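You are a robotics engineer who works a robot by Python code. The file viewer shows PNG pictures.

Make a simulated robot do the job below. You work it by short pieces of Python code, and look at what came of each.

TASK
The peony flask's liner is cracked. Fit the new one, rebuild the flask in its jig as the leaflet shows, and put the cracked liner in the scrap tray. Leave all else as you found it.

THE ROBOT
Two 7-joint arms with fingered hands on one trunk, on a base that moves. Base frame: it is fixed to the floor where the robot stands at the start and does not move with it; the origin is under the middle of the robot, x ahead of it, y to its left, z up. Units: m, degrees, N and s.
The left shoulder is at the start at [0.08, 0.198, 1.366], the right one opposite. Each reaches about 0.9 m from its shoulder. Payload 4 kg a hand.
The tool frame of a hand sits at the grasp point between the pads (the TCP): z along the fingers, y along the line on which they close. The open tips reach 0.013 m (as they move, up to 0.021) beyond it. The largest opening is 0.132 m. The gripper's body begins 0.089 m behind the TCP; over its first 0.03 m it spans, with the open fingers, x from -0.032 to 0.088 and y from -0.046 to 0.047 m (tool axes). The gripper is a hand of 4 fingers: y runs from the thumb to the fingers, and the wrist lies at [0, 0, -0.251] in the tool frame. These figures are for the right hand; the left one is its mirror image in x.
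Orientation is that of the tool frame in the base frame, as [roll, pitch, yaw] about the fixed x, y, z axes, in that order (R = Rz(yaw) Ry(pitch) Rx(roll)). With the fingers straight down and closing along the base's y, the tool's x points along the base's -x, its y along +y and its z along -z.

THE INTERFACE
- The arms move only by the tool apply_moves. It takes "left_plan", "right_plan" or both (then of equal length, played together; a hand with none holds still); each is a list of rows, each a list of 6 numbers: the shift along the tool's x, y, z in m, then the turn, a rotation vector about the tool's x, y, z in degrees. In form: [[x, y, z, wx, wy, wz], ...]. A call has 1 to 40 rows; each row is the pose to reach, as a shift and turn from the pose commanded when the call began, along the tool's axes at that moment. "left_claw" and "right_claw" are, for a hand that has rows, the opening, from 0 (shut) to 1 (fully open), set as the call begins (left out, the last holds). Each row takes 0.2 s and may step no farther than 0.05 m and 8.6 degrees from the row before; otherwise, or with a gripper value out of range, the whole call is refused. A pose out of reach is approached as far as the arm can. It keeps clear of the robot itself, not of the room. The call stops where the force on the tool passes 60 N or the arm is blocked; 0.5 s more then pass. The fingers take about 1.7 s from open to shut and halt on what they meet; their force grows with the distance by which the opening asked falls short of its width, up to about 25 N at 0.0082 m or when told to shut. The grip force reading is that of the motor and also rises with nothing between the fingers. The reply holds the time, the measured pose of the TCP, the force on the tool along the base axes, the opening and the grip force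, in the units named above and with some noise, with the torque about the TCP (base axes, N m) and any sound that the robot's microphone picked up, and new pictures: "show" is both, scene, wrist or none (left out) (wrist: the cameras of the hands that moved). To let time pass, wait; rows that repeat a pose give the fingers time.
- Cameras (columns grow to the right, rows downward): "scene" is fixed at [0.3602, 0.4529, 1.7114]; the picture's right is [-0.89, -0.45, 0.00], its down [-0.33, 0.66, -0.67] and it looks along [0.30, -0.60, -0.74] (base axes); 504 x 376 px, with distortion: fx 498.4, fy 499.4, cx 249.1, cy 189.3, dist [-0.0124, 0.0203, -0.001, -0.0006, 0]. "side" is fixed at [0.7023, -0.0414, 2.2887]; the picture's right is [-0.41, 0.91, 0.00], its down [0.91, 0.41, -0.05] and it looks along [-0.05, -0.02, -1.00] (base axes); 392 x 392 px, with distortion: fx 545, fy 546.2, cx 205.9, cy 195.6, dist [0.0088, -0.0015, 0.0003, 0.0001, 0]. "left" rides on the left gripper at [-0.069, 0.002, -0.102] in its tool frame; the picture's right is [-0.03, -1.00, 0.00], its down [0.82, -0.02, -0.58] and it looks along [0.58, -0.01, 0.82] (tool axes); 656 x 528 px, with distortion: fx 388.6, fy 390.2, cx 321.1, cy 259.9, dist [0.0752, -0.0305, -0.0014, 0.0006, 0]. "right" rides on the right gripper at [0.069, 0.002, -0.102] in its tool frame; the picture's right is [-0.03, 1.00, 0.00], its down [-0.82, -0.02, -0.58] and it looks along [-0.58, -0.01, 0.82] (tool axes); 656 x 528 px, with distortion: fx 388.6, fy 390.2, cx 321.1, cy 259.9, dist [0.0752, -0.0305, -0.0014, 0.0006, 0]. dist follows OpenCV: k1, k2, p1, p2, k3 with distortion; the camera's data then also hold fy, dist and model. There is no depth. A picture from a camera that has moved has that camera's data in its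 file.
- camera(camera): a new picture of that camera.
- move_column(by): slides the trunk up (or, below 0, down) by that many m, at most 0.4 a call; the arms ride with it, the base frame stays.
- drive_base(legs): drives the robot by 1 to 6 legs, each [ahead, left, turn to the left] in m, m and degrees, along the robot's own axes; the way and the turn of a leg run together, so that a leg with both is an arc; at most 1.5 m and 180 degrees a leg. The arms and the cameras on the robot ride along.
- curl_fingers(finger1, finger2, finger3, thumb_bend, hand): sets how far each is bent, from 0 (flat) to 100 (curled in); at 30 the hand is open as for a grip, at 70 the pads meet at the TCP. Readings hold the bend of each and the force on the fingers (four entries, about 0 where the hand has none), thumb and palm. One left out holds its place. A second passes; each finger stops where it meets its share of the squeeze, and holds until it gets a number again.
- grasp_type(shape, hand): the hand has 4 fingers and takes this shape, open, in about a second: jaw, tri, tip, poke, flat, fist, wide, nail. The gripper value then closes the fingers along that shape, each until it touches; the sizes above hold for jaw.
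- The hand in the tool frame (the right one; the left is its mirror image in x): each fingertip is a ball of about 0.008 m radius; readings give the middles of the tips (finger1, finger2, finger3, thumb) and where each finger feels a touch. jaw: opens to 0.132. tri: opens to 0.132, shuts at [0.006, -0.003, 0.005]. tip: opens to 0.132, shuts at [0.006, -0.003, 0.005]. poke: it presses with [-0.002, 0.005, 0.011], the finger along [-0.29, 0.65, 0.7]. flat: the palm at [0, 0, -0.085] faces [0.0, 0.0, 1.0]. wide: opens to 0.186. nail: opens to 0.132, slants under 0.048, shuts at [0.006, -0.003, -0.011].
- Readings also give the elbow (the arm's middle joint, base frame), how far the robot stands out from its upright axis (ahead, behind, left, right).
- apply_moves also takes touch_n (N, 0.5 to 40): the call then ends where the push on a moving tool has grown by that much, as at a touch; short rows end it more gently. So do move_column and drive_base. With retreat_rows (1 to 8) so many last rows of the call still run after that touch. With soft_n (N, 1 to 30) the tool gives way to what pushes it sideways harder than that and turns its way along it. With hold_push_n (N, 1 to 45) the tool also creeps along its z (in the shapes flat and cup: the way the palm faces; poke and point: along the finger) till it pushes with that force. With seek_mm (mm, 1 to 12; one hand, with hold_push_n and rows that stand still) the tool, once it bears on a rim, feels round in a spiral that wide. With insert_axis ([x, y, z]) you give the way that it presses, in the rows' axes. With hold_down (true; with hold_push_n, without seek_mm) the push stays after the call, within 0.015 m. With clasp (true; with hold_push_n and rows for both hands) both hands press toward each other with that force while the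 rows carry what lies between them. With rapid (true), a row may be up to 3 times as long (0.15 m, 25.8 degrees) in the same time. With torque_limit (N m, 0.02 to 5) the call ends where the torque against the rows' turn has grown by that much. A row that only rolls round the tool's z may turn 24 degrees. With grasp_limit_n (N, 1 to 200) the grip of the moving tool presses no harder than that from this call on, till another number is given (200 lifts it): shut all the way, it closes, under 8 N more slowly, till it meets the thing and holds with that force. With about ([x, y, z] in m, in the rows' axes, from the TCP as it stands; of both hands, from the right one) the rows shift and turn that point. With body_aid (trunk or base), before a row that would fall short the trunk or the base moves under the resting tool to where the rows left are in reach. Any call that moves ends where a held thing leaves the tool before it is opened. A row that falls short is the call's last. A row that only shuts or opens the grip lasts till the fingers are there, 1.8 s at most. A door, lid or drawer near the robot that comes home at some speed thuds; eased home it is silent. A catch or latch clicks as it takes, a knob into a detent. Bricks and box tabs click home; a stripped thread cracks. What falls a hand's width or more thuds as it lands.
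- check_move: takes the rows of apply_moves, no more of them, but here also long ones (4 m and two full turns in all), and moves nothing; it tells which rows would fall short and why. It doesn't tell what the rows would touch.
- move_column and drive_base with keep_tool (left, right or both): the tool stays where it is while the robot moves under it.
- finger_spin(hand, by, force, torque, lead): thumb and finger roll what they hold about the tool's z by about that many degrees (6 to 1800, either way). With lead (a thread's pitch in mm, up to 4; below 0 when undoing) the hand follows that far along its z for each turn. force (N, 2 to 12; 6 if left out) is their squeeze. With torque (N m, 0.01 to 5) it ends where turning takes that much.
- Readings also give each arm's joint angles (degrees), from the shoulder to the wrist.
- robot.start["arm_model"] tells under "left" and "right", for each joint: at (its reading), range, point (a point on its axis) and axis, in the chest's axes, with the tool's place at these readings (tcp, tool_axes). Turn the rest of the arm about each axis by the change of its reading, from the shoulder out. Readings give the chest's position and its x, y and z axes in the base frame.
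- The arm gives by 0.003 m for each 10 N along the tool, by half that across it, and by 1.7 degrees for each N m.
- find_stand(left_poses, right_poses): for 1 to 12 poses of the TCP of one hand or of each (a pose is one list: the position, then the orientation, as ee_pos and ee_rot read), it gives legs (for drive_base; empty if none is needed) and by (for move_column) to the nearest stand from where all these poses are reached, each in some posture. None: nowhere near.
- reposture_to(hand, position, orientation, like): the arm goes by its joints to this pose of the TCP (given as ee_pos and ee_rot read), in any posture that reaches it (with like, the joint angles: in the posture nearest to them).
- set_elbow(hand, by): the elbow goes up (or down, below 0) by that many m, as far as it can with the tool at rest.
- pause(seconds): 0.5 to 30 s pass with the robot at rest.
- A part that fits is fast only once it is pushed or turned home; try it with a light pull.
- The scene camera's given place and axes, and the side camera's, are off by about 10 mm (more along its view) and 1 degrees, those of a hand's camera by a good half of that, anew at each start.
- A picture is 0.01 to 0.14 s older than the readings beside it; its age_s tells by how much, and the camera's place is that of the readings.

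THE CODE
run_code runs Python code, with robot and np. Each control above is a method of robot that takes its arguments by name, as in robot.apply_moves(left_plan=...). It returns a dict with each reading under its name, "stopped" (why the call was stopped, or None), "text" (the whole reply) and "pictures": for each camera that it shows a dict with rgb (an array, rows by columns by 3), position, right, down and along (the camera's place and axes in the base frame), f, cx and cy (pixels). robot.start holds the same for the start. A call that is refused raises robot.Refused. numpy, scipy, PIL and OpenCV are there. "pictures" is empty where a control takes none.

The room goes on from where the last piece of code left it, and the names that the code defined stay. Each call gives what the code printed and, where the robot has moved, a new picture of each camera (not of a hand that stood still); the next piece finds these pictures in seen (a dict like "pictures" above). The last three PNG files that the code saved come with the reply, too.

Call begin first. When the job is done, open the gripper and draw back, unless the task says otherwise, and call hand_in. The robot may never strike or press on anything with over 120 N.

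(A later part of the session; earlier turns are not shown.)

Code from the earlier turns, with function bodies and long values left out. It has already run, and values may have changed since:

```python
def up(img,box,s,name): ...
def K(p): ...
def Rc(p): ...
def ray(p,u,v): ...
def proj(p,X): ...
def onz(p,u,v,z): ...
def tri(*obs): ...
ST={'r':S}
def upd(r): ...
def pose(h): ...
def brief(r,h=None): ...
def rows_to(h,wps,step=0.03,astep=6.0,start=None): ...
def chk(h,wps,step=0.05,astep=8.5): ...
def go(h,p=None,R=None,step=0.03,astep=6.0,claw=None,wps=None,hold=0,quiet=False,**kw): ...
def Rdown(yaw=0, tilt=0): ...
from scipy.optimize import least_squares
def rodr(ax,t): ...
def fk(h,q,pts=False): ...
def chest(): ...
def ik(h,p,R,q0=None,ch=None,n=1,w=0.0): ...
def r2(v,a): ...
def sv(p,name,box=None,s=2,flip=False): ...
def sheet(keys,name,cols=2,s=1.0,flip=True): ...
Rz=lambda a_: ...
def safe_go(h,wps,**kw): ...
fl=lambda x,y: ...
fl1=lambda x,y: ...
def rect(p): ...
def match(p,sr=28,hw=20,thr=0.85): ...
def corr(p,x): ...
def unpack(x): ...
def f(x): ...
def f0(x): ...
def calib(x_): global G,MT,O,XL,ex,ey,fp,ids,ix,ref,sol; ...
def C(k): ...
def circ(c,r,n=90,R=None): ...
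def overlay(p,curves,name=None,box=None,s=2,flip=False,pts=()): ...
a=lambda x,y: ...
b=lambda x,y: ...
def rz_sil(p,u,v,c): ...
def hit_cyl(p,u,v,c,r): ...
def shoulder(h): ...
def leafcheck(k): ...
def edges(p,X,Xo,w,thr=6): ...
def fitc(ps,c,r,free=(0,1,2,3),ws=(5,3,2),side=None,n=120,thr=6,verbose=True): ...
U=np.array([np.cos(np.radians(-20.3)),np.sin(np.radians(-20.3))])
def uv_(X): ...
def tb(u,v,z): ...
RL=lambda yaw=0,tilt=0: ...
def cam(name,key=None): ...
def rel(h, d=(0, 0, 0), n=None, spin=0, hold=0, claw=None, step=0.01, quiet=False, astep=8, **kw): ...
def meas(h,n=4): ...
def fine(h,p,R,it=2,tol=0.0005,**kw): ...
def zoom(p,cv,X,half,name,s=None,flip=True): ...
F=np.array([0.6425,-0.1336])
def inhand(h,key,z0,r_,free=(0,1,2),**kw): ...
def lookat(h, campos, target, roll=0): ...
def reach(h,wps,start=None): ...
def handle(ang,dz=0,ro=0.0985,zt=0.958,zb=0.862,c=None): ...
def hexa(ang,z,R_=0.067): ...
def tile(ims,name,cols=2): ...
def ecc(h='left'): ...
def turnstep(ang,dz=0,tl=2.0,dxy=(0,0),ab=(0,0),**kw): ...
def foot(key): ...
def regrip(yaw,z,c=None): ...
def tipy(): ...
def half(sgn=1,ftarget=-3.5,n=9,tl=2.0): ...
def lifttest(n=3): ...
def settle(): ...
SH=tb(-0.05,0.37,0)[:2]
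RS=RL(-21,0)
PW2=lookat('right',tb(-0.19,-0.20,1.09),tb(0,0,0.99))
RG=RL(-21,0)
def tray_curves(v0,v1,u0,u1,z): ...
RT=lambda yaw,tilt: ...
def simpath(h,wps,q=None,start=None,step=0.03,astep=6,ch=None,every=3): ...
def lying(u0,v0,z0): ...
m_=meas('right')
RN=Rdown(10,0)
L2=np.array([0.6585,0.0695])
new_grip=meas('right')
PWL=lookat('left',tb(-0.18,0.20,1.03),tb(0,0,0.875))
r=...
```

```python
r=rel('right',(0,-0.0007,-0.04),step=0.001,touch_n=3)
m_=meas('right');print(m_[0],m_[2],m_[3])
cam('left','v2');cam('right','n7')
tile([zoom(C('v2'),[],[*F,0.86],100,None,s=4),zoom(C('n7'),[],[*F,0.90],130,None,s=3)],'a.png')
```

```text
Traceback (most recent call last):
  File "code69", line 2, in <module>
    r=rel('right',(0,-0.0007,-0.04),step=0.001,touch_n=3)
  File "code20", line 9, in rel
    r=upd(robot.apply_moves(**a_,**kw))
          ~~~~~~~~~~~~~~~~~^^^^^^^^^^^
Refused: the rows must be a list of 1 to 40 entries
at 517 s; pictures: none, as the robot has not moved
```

```python
r=rel('right',(0,-0.0007,-0.038),n=36,touch_n=3)
m_=meas('right');print(m_[0],m_[2],m_[3])
cam('left','v2');cam('right','n7')
tile([zoom(C('v2'),[],[*F,0.86],100,None,s=4),zoom(C('n7'),[],[*F,0.90],130,None,s=3)],'a.png')
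```

```text
STOPPED: stopped in row 35 (right hand): the force on the tool changed by as much as was asked; the commanded pose now lies on the row's line, as far along as the tool got
right t 524.9 p [0.6426, -0.1327, 1.038] r [-179.8, 0.2, -169.9] F [-0.6, 0.0, -2.2] T [-0.04, -0.03, 0.01] op 0.0273 g 14.0 ff [15.9, 12.9, 14.6, 0.1, 18.2, 0.0]
  >> right joints allow a turn about the tool's z of: [150.0, -220.0]
  >> stopped in row 35 (right hand): the force on the tool changed by as much as was asked; the commanded pose now lies on the row's line, as far along as the tool got
[ 0.6425 -0.1323  1.0381] [-0.125 -0.45  -3.125] [-0.0575 -0.045   0.    ]
at 527 s; pictures: scene, right, side, a.png
```

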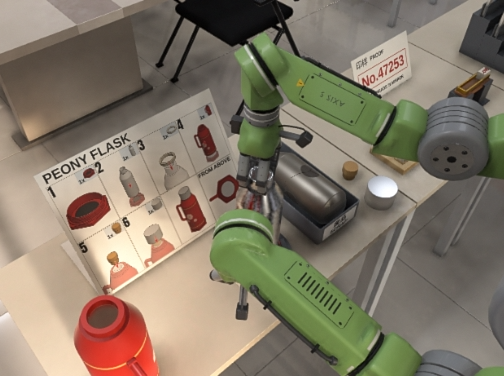

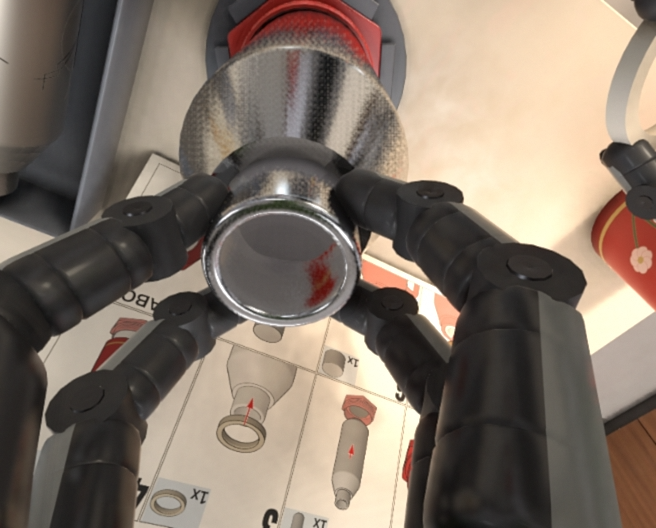

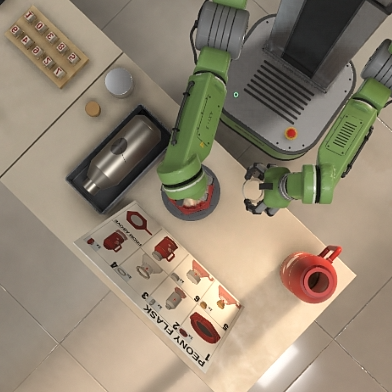

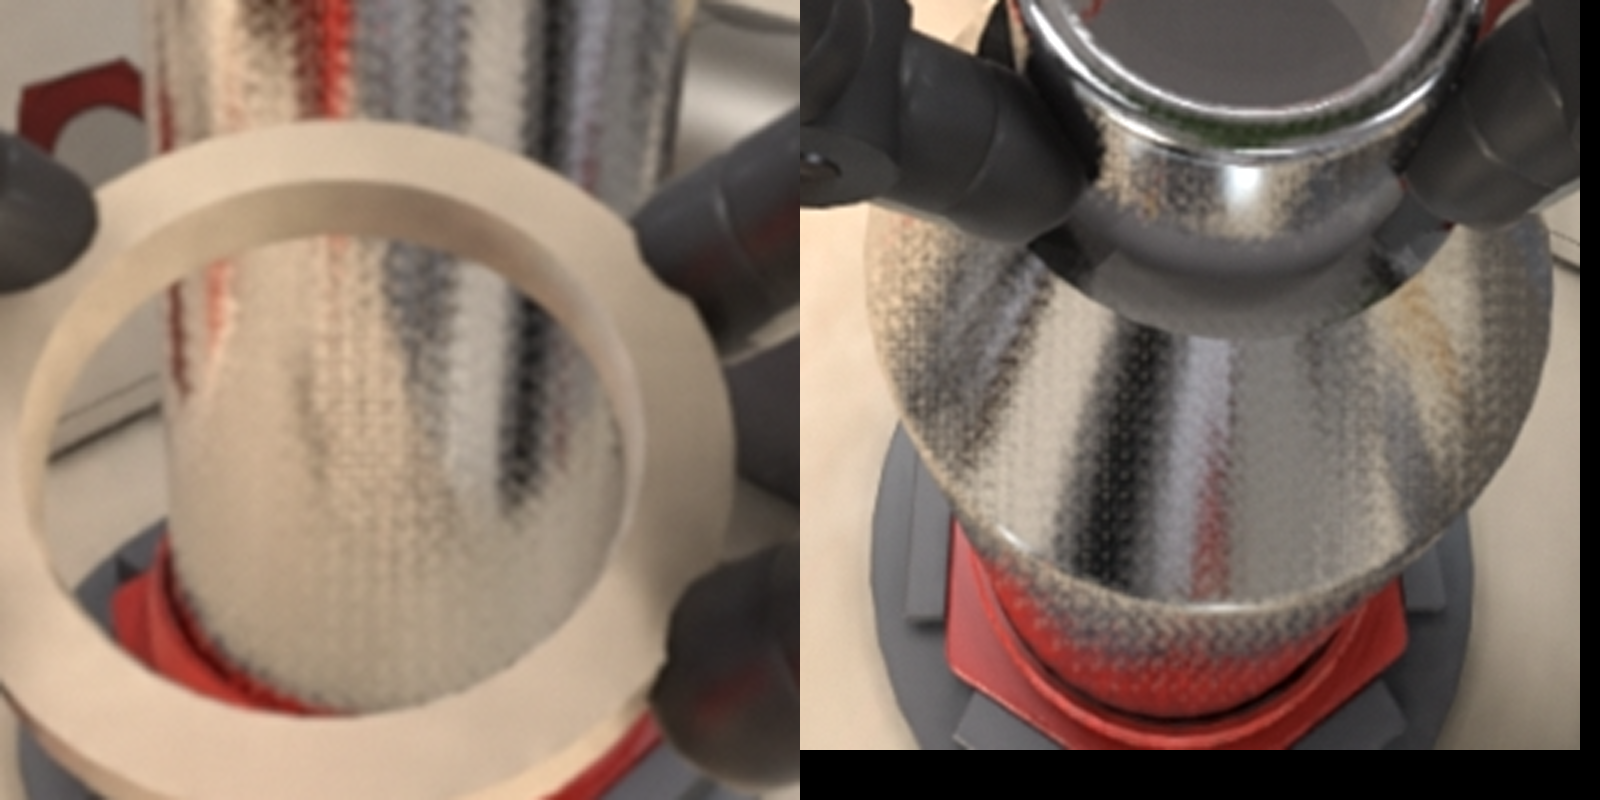

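```python
for i in range(4):
    rel('right',(0,0,-0.001),n=2,hold=2,quiet=True);m_=meas('right',2);print(m_[0],m_[2],m_[3])
    if m_[2][2]>3:break
rel('right',(0,0,0.001),n=1,hold=1,quiet=True)
r=rel('right',claw=0.55,hold=4)
r=rel('right',(0,0,0.04),step=0.005)
upd(robot.pause(seconds=1));cam('right','n8');cam('left','v3')
cv=[circ([*F,1.048],.0228),circ([*F,1.021],.0285),circ([*F,0.984],.047),circ([*F,0.82],.0505)]
tile([zoom(C('v3'),cv,[*F,0.95],150,None,s=3),zoom(C('n8'),cv,[*F,0.99],150,None,s=3)],'a.png')
```

```text
[ 0.6425 -0.1333  1.037 ] [ 0.7  -0.15  1.65] [-0.03  -0.045  0.02 ]
[ 0.6422 -0.1338  1.037 ] [0.45 0.05 2.05] [-0.005 -0.07   0.   ]
[ 0.6428 -0.1336  1.0367] [0.75 1.2  5.45] [-0.05  -0.015 -0.025]
right t 538.6 p [0.6426, -0.1331, 1.041] r [-179.9, 0.1, -169.8] F [0.2, -0.2, -1.1] T [0.0, -0.03, 0.0] op 0.072 g 0.1 ff [0.0, 0.0, 0.0, 0.0, 0.0, 0.1]
  >> right joints allow a turn about the tool's z of: [150.0, -220.0]
right t 540.6 p [0.6421, -0.1313, 1.0778] r [-179.8, 0.2, -169.9] F [0.1, -0.2, 0.0] T [0.0, -0.02, 0.03] op 0.072 g 0.1 ff [0.0, 0.1, 0.0, 0.0, 0.1, 0.1]
  >> right joints allow a turn about the tool's z of: [150.0, -210.0]
at 542 s; pictures: scene, right, side, a.png
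```

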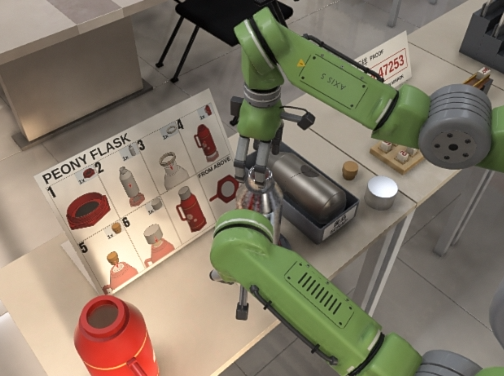

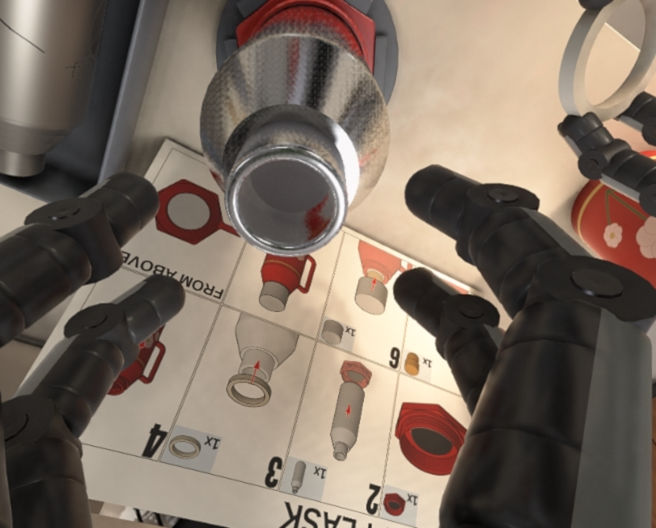

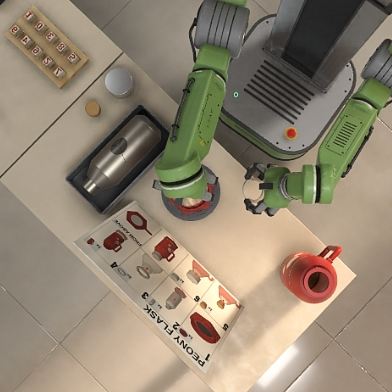

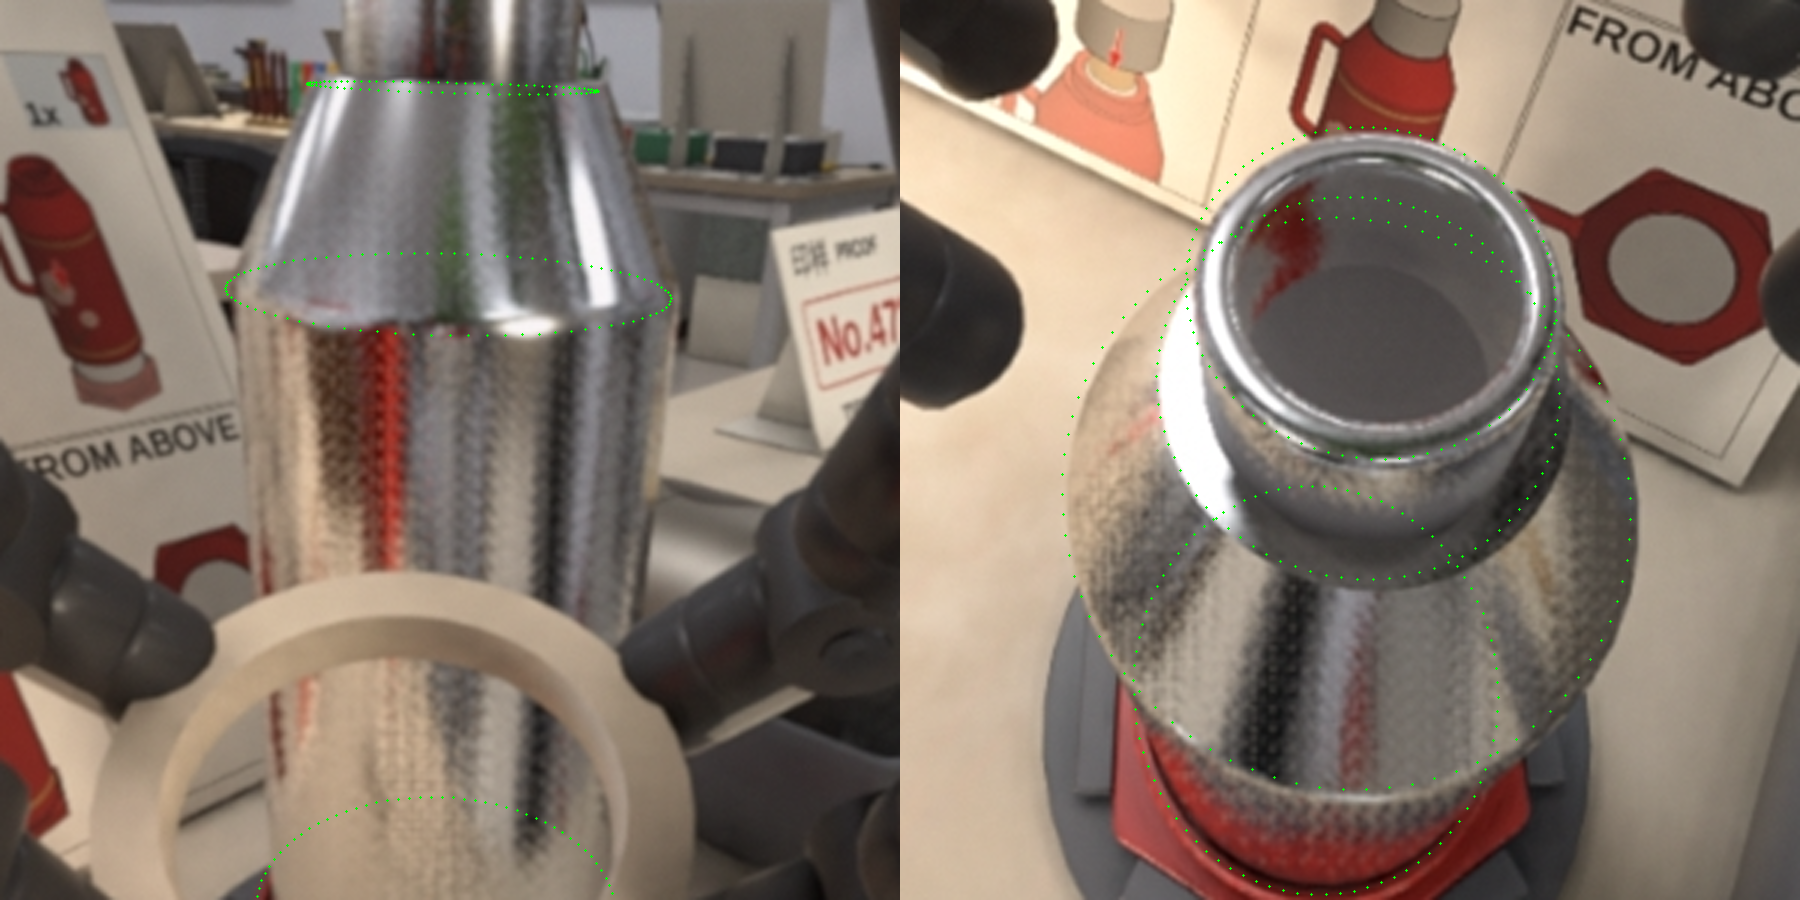

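```python
ok=safe_go('right',[((*F,1.12),RN),(tb(-0.06,-0.17,1.11),Rdown(15,25))],claw=1.0)
if ok: ok=safe_go('left',[(tb(-0.07,0.16,1.06),RL(-45,15)),(tb(-0.0,0.17,1.12),RL(-21,0))])
if ok:
    hd=np.radians(ST['r']['robot x, y, heading'][2]);d=np.array([0.0122,-0.0021])-np.array(ST['r']['robot x, y, heading'][:2])
    r=upd(robot.drive_base(legs=[[float(d@[np.cos(hd),np.sin(hd)]),float(d@[-np.sin(hd),np.cos(hd)]),0]]));brief(r);print(r['robot x, y, heading'],r['trunk travel left (down, up)'])
    for h in ('left','right'): print(h,uv_(shoulder(h)),np.linalg.norm(shoulder(h)[:2]-F),np.linalg.norm(shoulder(h)[:2]-SH))
    safe_go('right',[PW2],hold=2)
    FN=np.array([0.6412,-0.1340])
    safe_go('left',[((*FN,1.11),RG),((*FN,1.075),RG)],hold=3,step=0.015)
```

```text
right t 544.1 p [0.5277, -0.2748, 1.1086] r [-179.8, 25.1, -165.1] F [0.4, -0.2, 0.8] T [0.03, 0.01, -0.02] op 0.132 g 0.0 ff [0.1, 0.0, 0.0, 0.1, 0.0, 0.0]
  >> right joints allow a turn about the tool's z of: [170.0, -190.0]
left t 546.6 p [0.6999, 0.0252, 1.1185] r [179.7, 0.0, -21.1] F [0.4, -0.6, -0.7] T [0.02, -0.02, 0.0] op 0.0477 g 5.8 ff [3.9, 4.9, 2.8, 0.0, 5.6, 0.0]
  >> left joints allow a turn about the tool's z of: [210.0, -160.0]
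left t 548.4 p [0.6051, 0.0264, 1.1228] r [-179.9, -0.4, -21.1] F [0.7, 0.6, 0.5] T [0.03, 0.01, 0.03] op 0.0477 g 6.1 ff [3.7, 5.0, 2.9, 0.1, 5.7, 0.0]
right t 548.4 p [0.4329, -0.2744, 1.1105] r [-179.9, 25.3, -165.1] F [-0.1, 0.0, -0.6] T [0.02, -0.01, -0.02] op 0.132 g 0.1 ff [0.1, 0.0, 0.0, 0.0, 0.0, 0.0]
[0.0139, -0.0041, -11.5] [-0.833, 0.007]
left [-0.5952  0.1097  1.4239] 0.6052116911956603 0.6041443612325389
right [-0.5371 -0.2811  1.4237] 0.6062288672385135 0.813159742149983
right t 549.9 p [0.5042, -0.2053, 1.045] r [-179.9, 34.9, -154.0] F [-0.2, 0.1, -0.7] T [0.02, 0.04, -0.01] op 0.132 g 0.1 ff [0.0, 0.0, 0.0, 0.0, 0.1, 0.1]
  >> right joints allow a turn about the tool's z of: [150.0, -190.0]
left t 554.5 p [0.641, -0.1333, 1.0768] r [-179.9, -0.1, -21.0] F [0.6, -0.5, 0.1] T [0.01, 0.01, 0.01] op 0.0469 g 5.9 ff [4.2, 5.2, 3.4, 0.1, 6.0, 0.0]
  >> left joints allow a turn about the tool's z of: [230.0, -130.0]
at 554 s; pictures: scene, right, left, side
```

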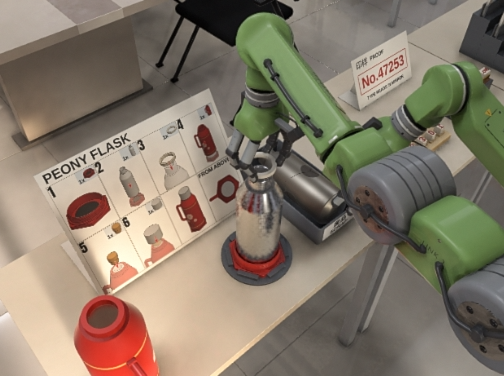

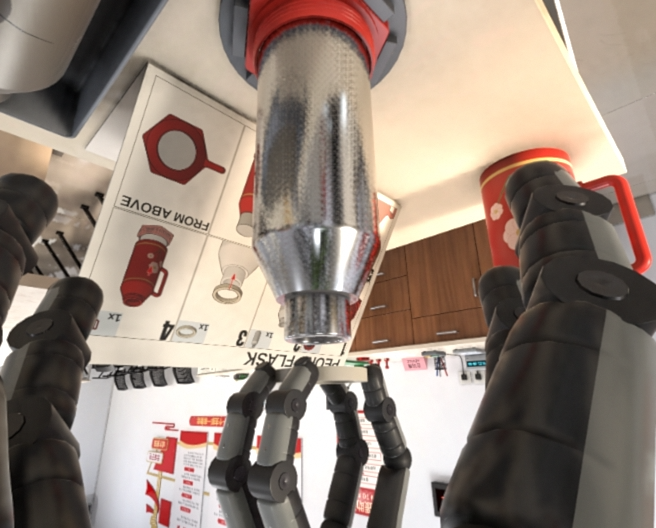

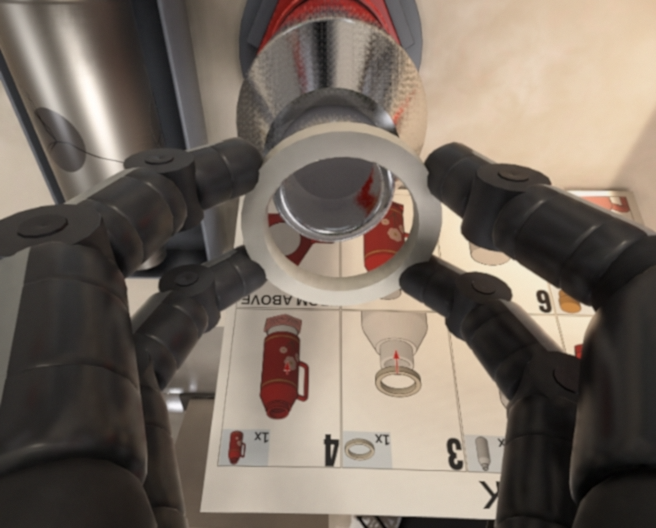

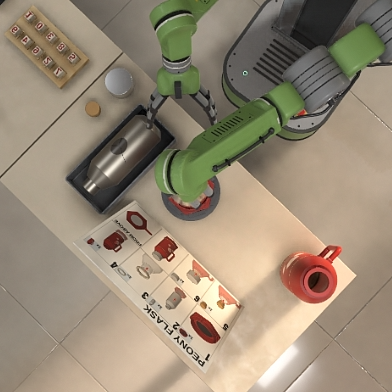

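```python
r=go('left',(*FN,1.062),RG,step=0.003,hold=3,touch_n=2.5)
def ringview():
    upd(robot.pause(seconds=0.7));cam('left','rv');cam('right','rw');p,R=pose('left')
    rg=fitc(['rv'],[p[0],p[1],p[2]-0.0012],.031,free=(0,1),side=(-1,-0.6),ws=(8,4,2),verbose=False)
    ri=fitc(['rv'],[rg[0],rg[1],p[2]-0.0012],.0238,free=(0,1),side=(0.3,1),ws=(5,3,2),verbose=False)
    print('tcp',p,'ring outer',rg,'inner',ri)
    return p,rg,ri
p,rg,ri=ringview()
cv=[circ(rg[:3],.031),circ([*ri[:2],rg[2]],.0238),circ([*ri[:2],1.0465],.0228)]
tile([zoom(C('rv'),cv,[*F,1.05],110,None,s=4),zoom(C('rw'),[],[*F,1.045],55,None,s=8),zoom(C('rv'),[],[*F,1.05],110,None,s=4),zoom(C('l10'),[],[*F,1.04],110,None,s=4)],'a.png')
```

```text
left t 556.6 p [0.6413, -0.1347, 1.0632] r [180.0, 0.0, -21.0] F [-0.9, 0.8, -0.4] T [0.0, 0.02, 0.0] op 0.0464 g 6.4 ff [4.0, 5.1, 3.5, 0.1, 5.9, 0.0]
  >> left joints allow a turn about the tool's z of: [230.0, -120.0]
tcp [ 0.6412 -0.1347  1.0631] ring outer [ 0.6385 -0.1351  1.0619  0.031 ] inner [ 0.6378 -0.1356  1.0619  0.0238]
at 557 s; pictures: scene, left, side, a.png
```

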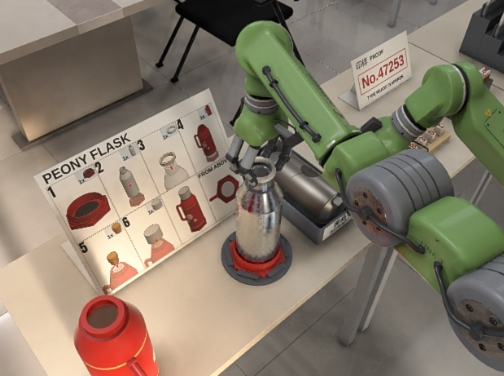

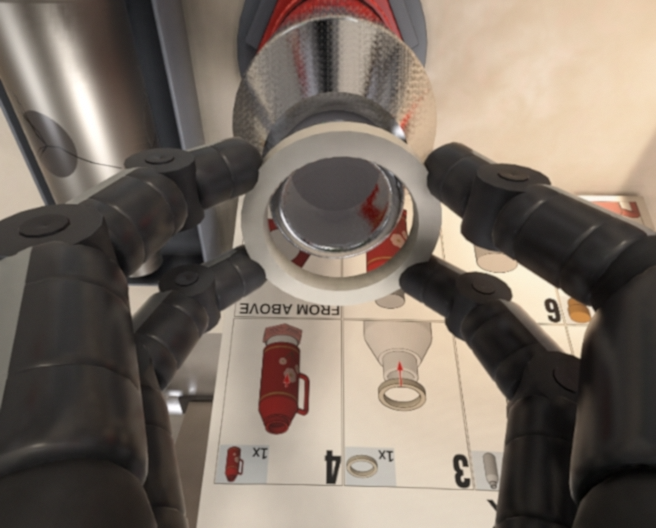

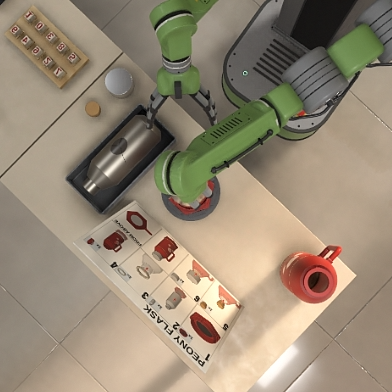

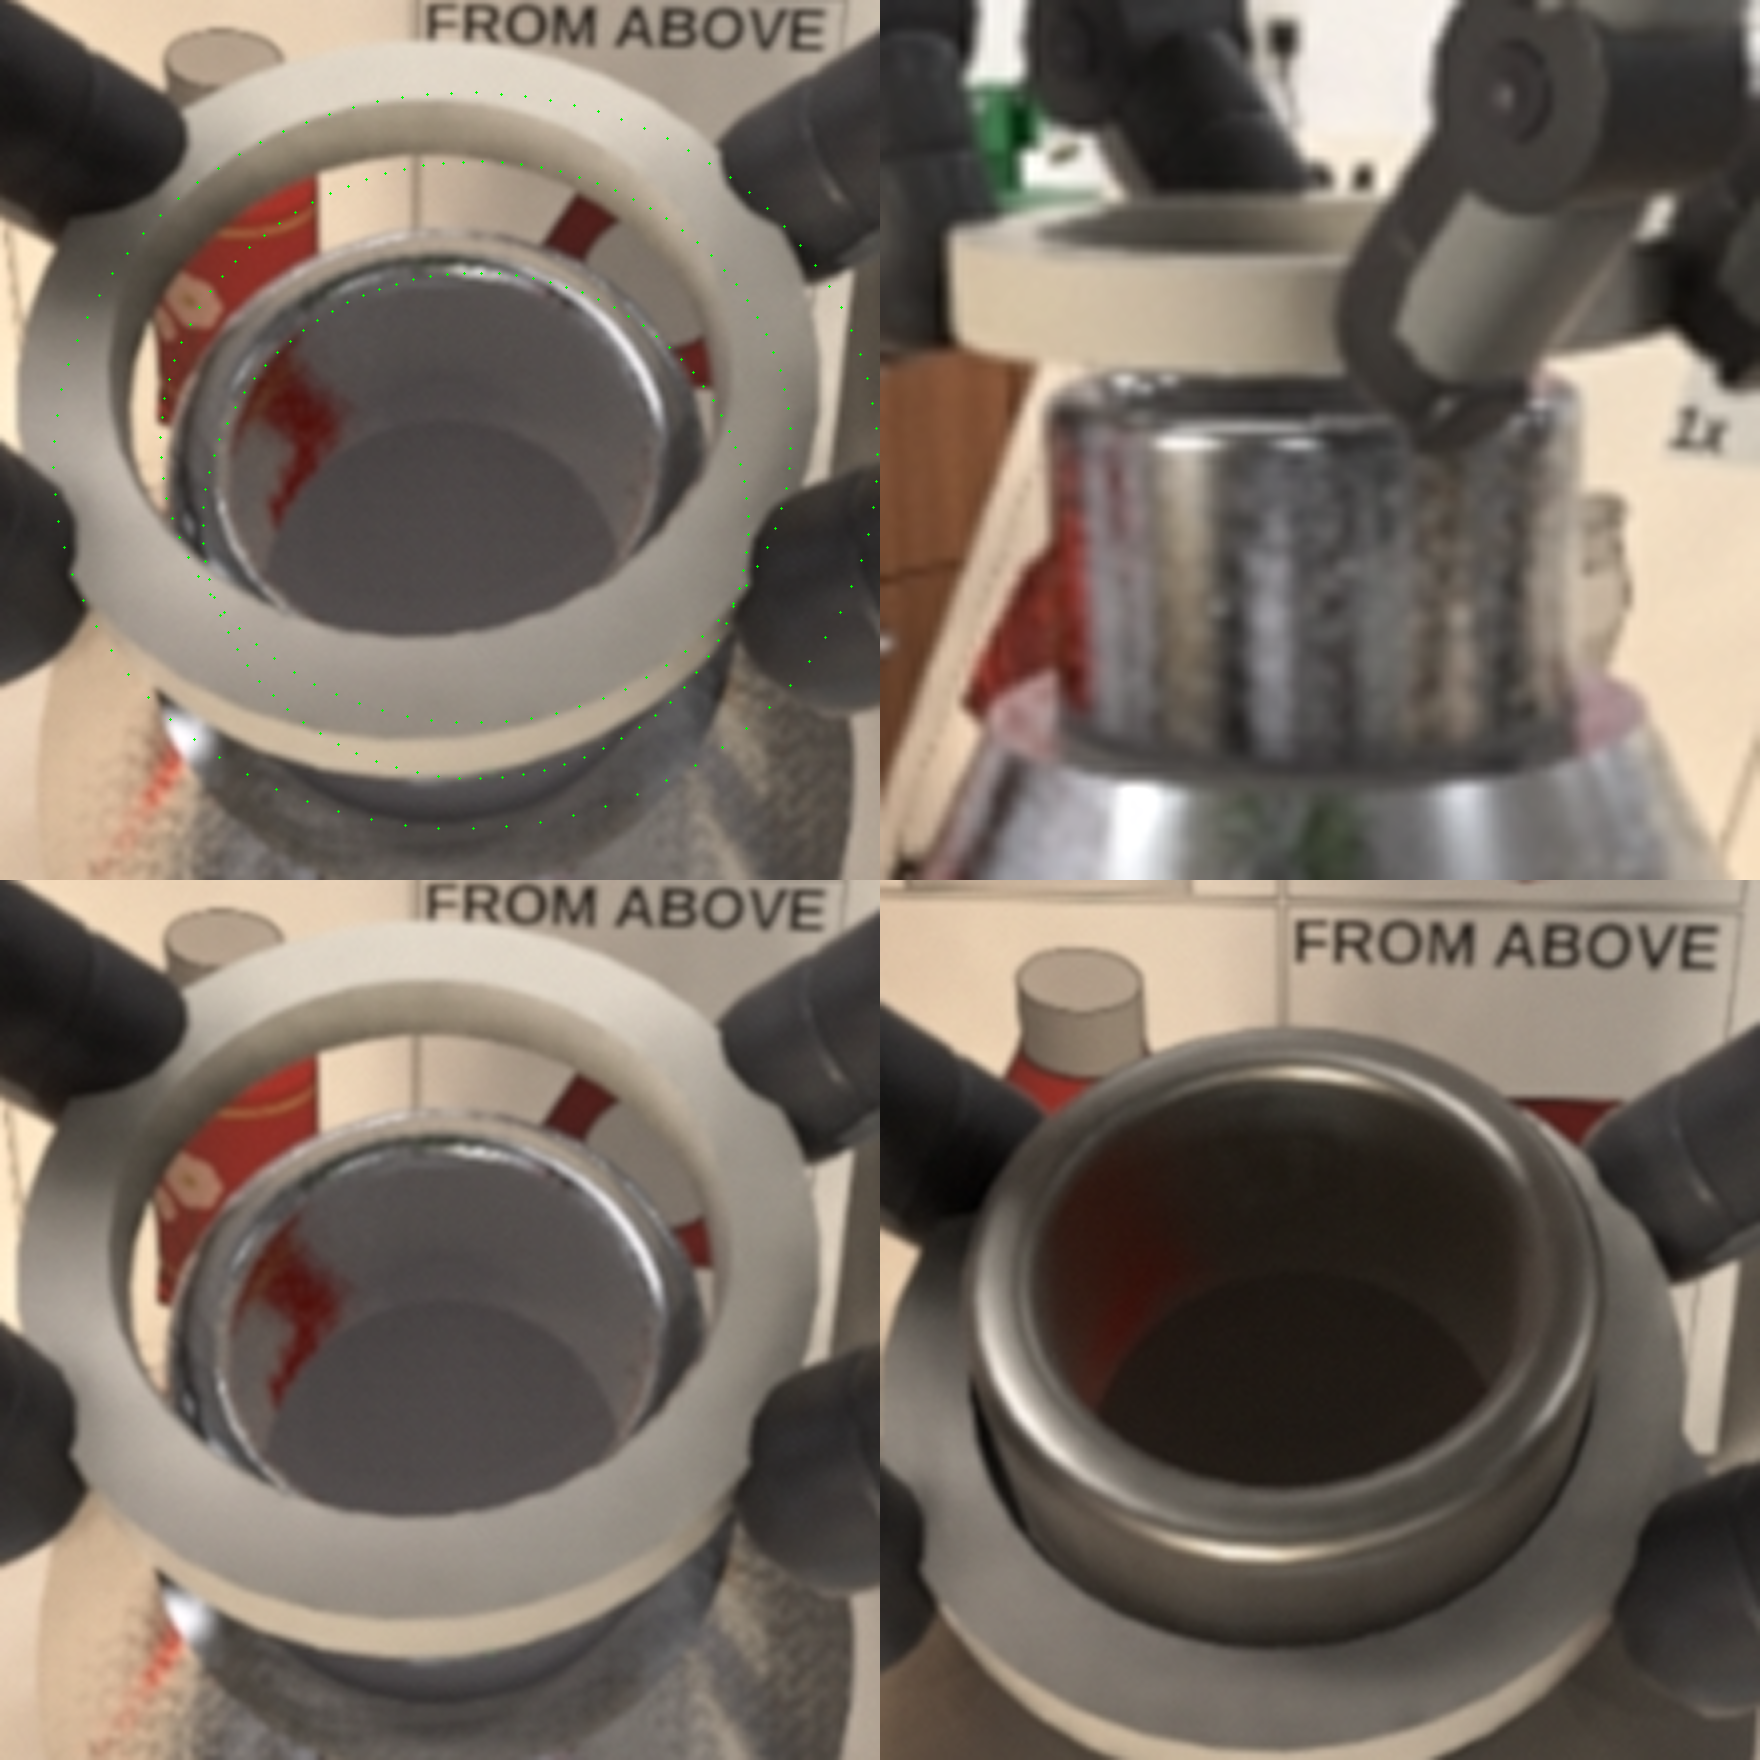

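```python
def unz(p,X,half,s,pts,flip=True):
    u,v=proj(p,X)[0];H,W_=p['rgb'].shape[:2]
    box=[int(t) for t in (max(0,u-half),max(0,v-half),min(W_,u+half),min(H,v+half))];w=(box[2]-box[0])*s;h=(box[3]-box[1])*s
    o=[]
    for x,y in pts:
        if flip: x,y=w-1-x,h-1-y
        o.append(((x+.5)/s-.5+box[0],(y+.5)/s-.5+box[1]))
    return o
def fitp(p,pts,c,r,free=(0,1)):
    x=np.r_[c,r].astype(float);free=list(free)
    def f_(y):
        z=x.copy();z[free]=y;return [np.linalg.norm(onz(p,u,v,z[2])[:2]-z[:2])-z[3] for u,v in pts]
    s=least_squares(f_,x[free],x_scale=.001);x[free]=s.x;print(x,(s.fun*1000).round(2));return x
pv=C('rv');Z=lambda pts:unz(pv,[*F,1.05],110,4,pts)
ro=fitp(pv,Z([(420,41),(18,385),(819,385),(410,738)]),[*F,1.062],.031,(0,1,2))
ri=fitp(pv,Z([(415,100),(108,375),(410,636),(731,380)]),ro[:3],.024,(0,1,3))
nk=fitp(pv,Z([(435,230),(172,460),(700,440),(250,302),(620,298)]),[*F,1.0475],.0228,(0,1))
pl=C('l10');Z2=lambda pts:unz(pl,[*F,1.04],110,4,[(x-880,y-880) for x,y in pts])
nk0=fitp(pl,Z2([(1287,1027),(967,1300),(1603,1300),(1060,1110),(1510,1105)]),[*F,1.0475],.0228,(0,1))
r0_=fitp(pl,Z2([(885,1380),(1686,1380),(1280,1750)]),[*F,1.0355],.031,(0,1))
print('offset neck-ring now',(nk[:2]-ri[:2])*1000,' old',(nk0[:2]-r0_[:2])*1000)
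```

```text
[ 0.645  -0.1336  1.0623  0.031 ] [ 0.07 -0.08 -0.08  0.09]
[ 0.645  -0.1336  1.0623  0.0242] [-0.02  0.02 -0.03  0.02]
[ 0.6426 -0.1337  1.0475  0.0228] [ 0.18 -0.44 -0.25 -0.01 -0.27]
[ 0.6427 -0.1314  1.0475  0.0228] [ 0.16 -0.35 -0.23 -0.11 -0.26]
[ 0.6434 -0.1315  1.0355  0.031 ] [-0.23 -0.23  0.05]
offset neck-ring now [-2.3816 -0.1414]  old [-0.7723  0.0739]
at 557 s; pictures: none, as the robot has not moved
```

```python
rel('left',(-0.0014,-0.0005,0),n=2,hold=2,quiet=True)
r=rel('left',(0,0,-0.015),n=15,touch_n=2.5)
cam('left','rv');cam('right','rw')
ims=[zoom(C('rv'),[],[*F,1.04],110,None,s=4),zoom(C('rw'),[],[*F,1.04],55,None,s=8)]
if not r['stopped']:
    r=rel('left',(0,0,-0.021),n=21,touch_n=2.5)
    m_=meas('left');print(m_[0],m_[2]);cam('left','rv');cam('right','rw')
    ims+=[zoom(C('rv'),[],[*F,1.03],110,None,s=4),zoom(C('rw'),[],[*F,1.04],55,None,s=8)]
tile(ims,'a.png')
```

```text
left t 562.1 p [0.6402, -0.1345, 1.0477] r [180.0, 0.0, -21.0] F [0.7, -0.4, 0.3] T [0.01, -0.01, -0.01] op 0.0465 g 6.5 ff [4.1, 5.1, 3.5, 0.1, 5.8, 0.1]
  >> left joints allow a turn about the tool's z of: [230.0, -120.0]
STOPPED: stopped in row 21 (left hand): the force on the tool changed by as much as was asked; the commanded pose now lies on the row's line, as far along as the tool got
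left t 566.8 p [0.6387, -0.1356, 1.0309] r [-179.9, 0.0, -21.0] F [-0.4, -0.8, 0.2] T [-0.01, -0.01, -0.04] op 0.0464 g 6.3 ff [4.2, 5.2, 3.6, 0.0, 5.7, 0.0]
  >> left joints allow a turn about the tool's z of: [230.0, -120.0]
  >> stopped in row 21 (left hand): the force on the tool changed by as much as was asked; the commanded pose now lies on the row's line, as far along as the tool got
[ 0.6385 -0.1356  1.0309] [0.5   0.45  0.375]
at 569 s; pictures: scene, left, side, a.png
```

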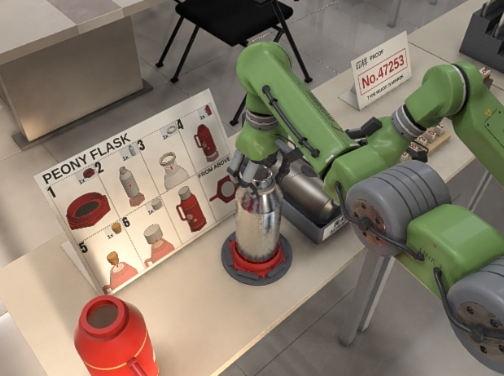

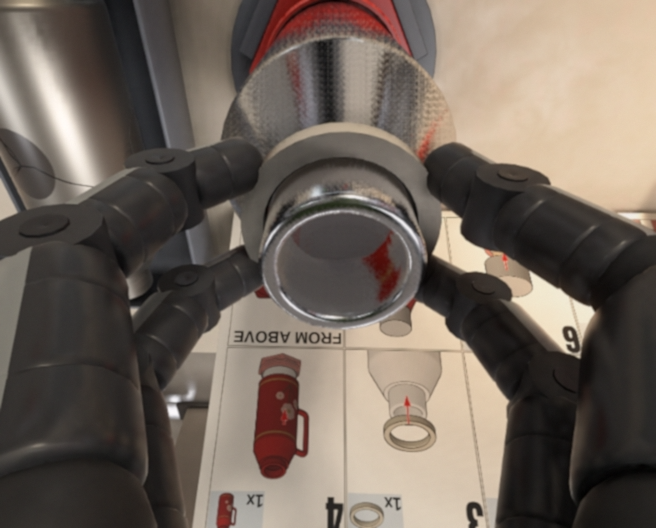

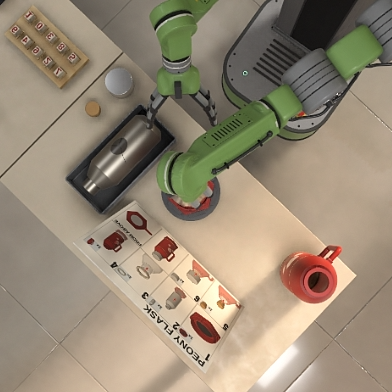

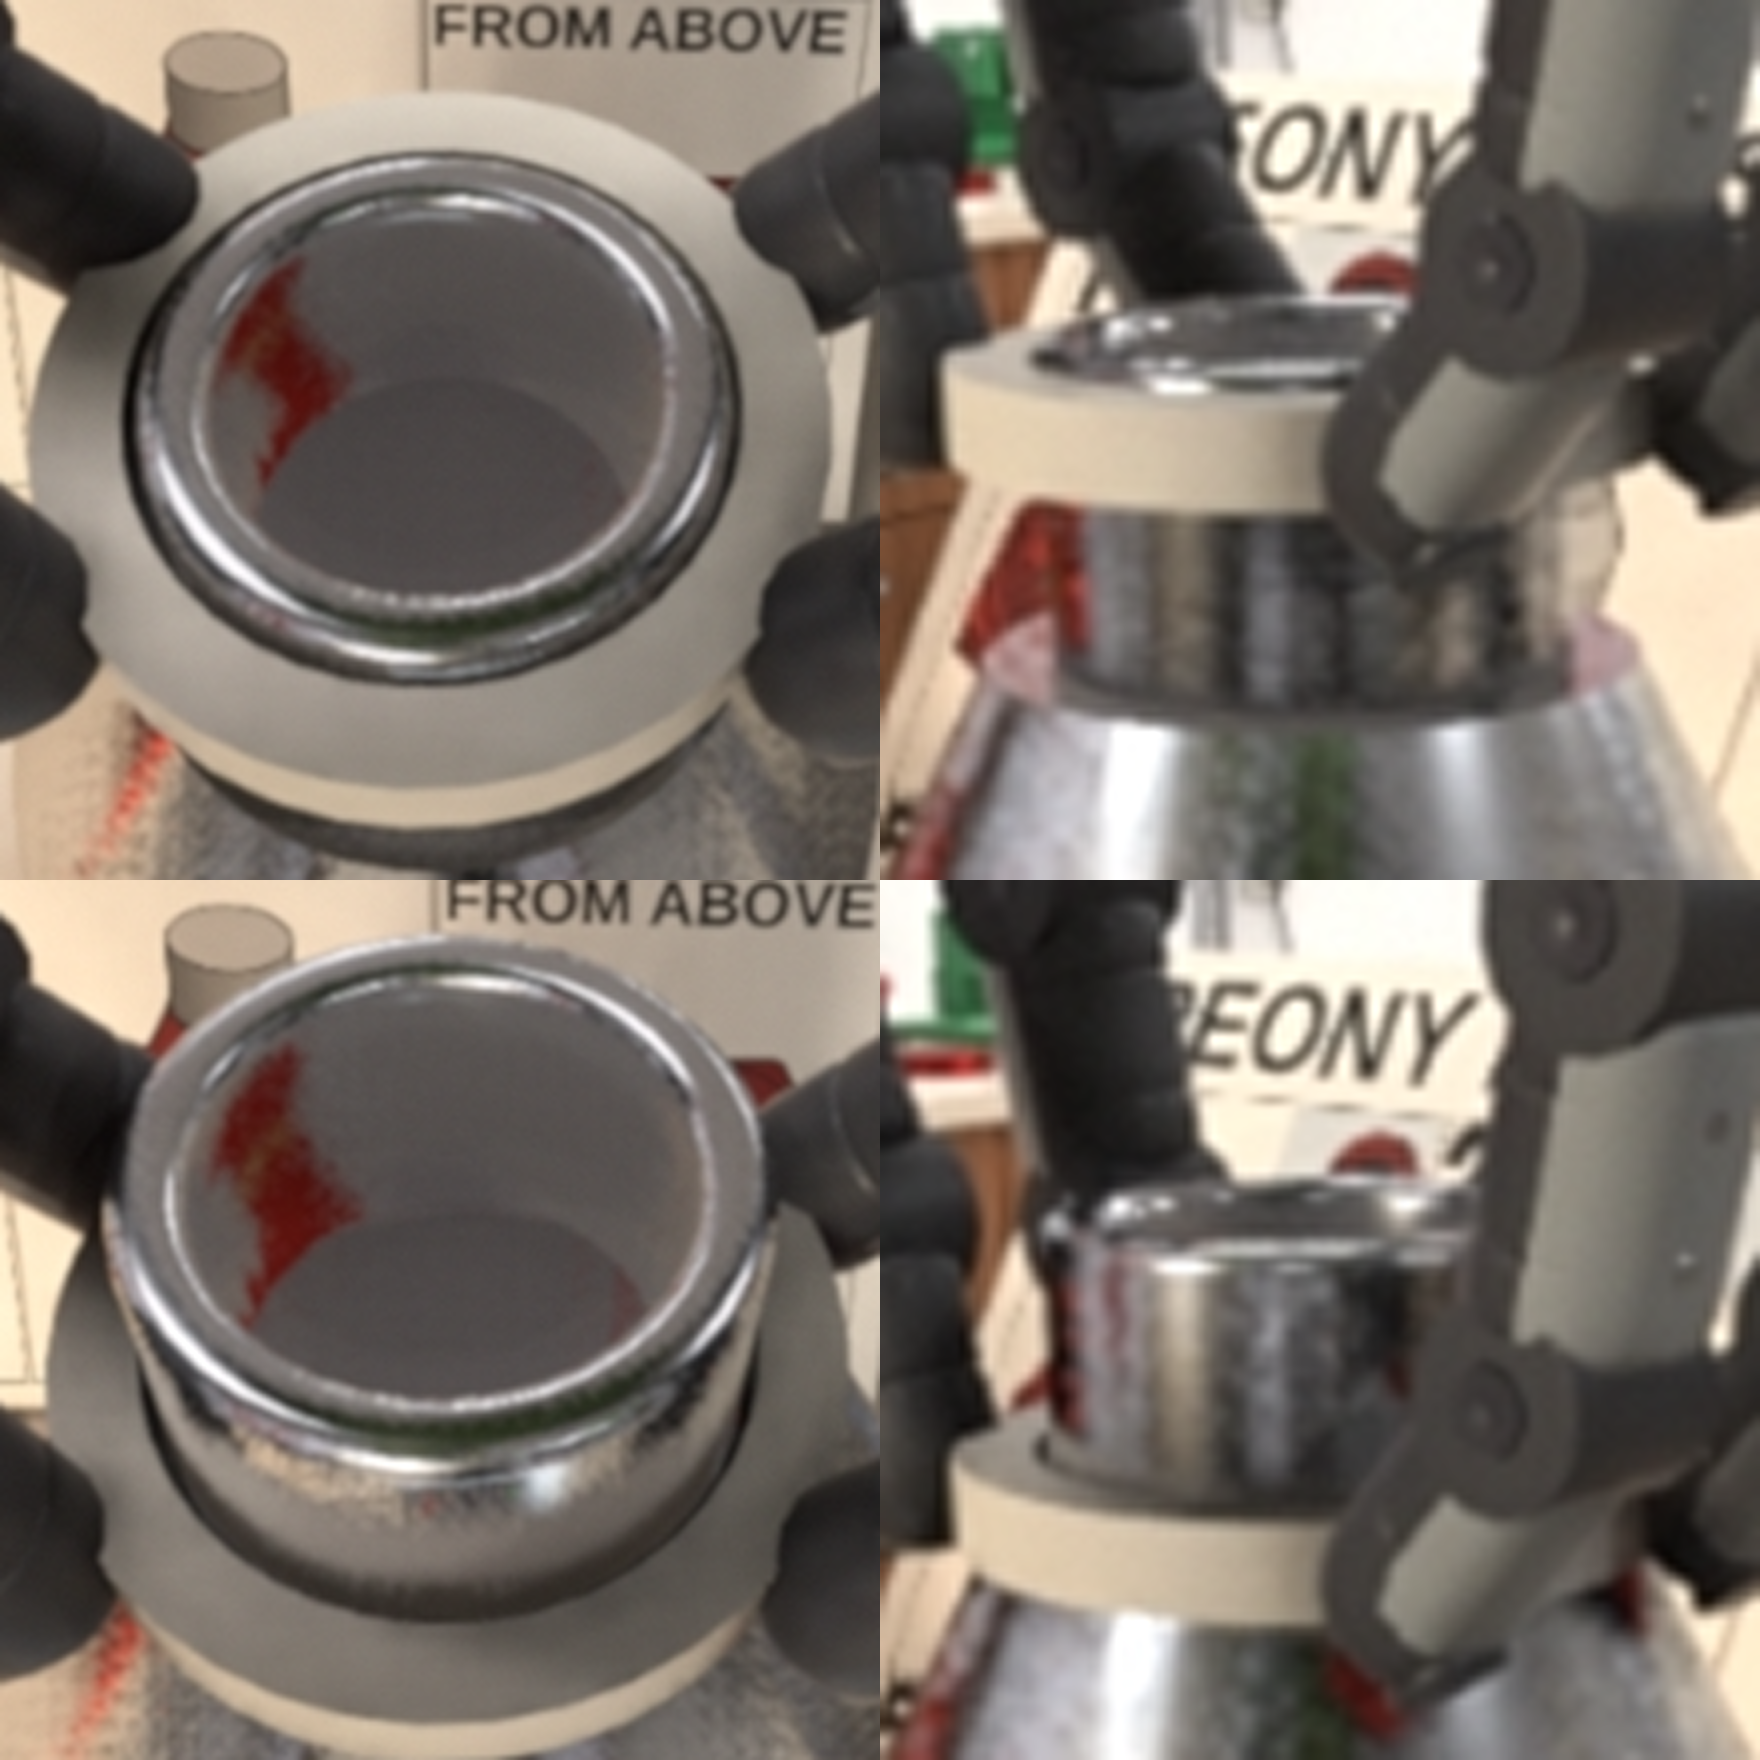

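```python
r=rel('left',claw=0.65,hold=5)
r=rel('left',(0,0,0.04),step=0.005)
r=go('left',(*FN,1.13),RG,claw=1.0,hold=1)
upd(robot.pause(seconds=0.7));cam('right','w14');cam('left','l11')
cv=[circ([*FN,z],r_) for r_,z in [(0.0228,1.047),(0.031,1.029),(0.031,1.021),(0.047,0.984)]]
tile([zoom(C('w14'),cv,[*F,1.025],80,None,s=5),zoom(C('w10'),cv,[*F,1.025],80,None,s=5),zoom(C('l11'),cv,[*F,1.0],130,None,s=3)],'a.png')
hd=np.radians(ST['r']['robot x, y, heading'][2]);d=0.012*U
r=upd(robot.drive_base(legs=[[float(d@[np.cos(hd),np.sin(hd)]),float(d@[-np.sin(hd),np.cos(hd)]),0]]))
for h in ('left','right'): print(h,uv_(shoulder(h)),np.linalg.norm(shoulder(h)[:2]-F),np.linalg.norm(shoulder(h)[:2]-SH))
SH2=np.array([0.7232,0.2315])
safe_go('left',[(tb(-0.02,0.19,1.14),RS),((*SH2,1.12),RS),((*SH2,1.06),RS)],hold=3)
upd(robot.pause(seconds=0.7));cam('left','l12')
x=fitc(['l12'],[*SH2,1.0325],.0335,free=(0,1),side=(-1,0),ws=(8,4,2))
_=zoom(C('l12'),[circ(x[:3],x[3]),circ(x[:3],0.0245)],x[:3],130,'b.png',s=3)
```

```text
left t 571.4 p [0.6385, -0.1356, 1.0308] r [180.0, 0.0, -21.0] F [-1.0, -0.3, 0.6] T [0.0, 0.02, 0.01] op 0.0844 g 0.1 ff [0.0, 0.1, 0.0, 0.0, 0.0, 0.0]
  >> left joints allow a turn about the tool's z of: [230.0, -120.0]
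left t 573.5 p [0.6397, -0.1352, 1.0694] r [180.0, 0.0, -21.0] F [0.4, 1.1, -0.8] T [0.01, -0.02, 0.02] op 0.0844 g 0.0 ff [0.0, 0.0, 0.0, 0.1, 0.0, 0.0]
  >> left joints allow a turn about the tool's z of: [230.0, -120.0]
left t 574.7 p [0.6412, -0.1339, 1.1312] r [180.0, 0.0, -21.0] F [0.6, 0.1, 0.7] T [-0.01, 0.01, -0.01] op 0.1311 g 0.1 ff [0.0, 0.0, 0.0, 0.1, 0.1, 0.1]
  >> left joints allow a turn about the tool's z of: [220.0, -140.0]
left [-0.5717  0.1122  1.408 ] 0.582602327234215 0.5819191567774885
right [-0.5136 -0.2786  1.4078] 0.5843179272104569 0.7972690710844016
left t 582.0 p [0.7215, 0.2324, 1.06] r [180.0, 0.0, -21.0] F [-0.1, -1.0, 0.5] T [0.02, 0.0, 0.0] op 0.1311 g 0.0 ff [0.1, 0.0, 0.0, 0.0, 0.0, 0.1]
  >> left joints allow a turn about the tool's z of: [190.0, -160.0]
fit [0.7231 0.2329 1.0325 0.0335] n 45 med 0.26
at 583 s; pictures: scene, right, left, side, a.png, b.png
```

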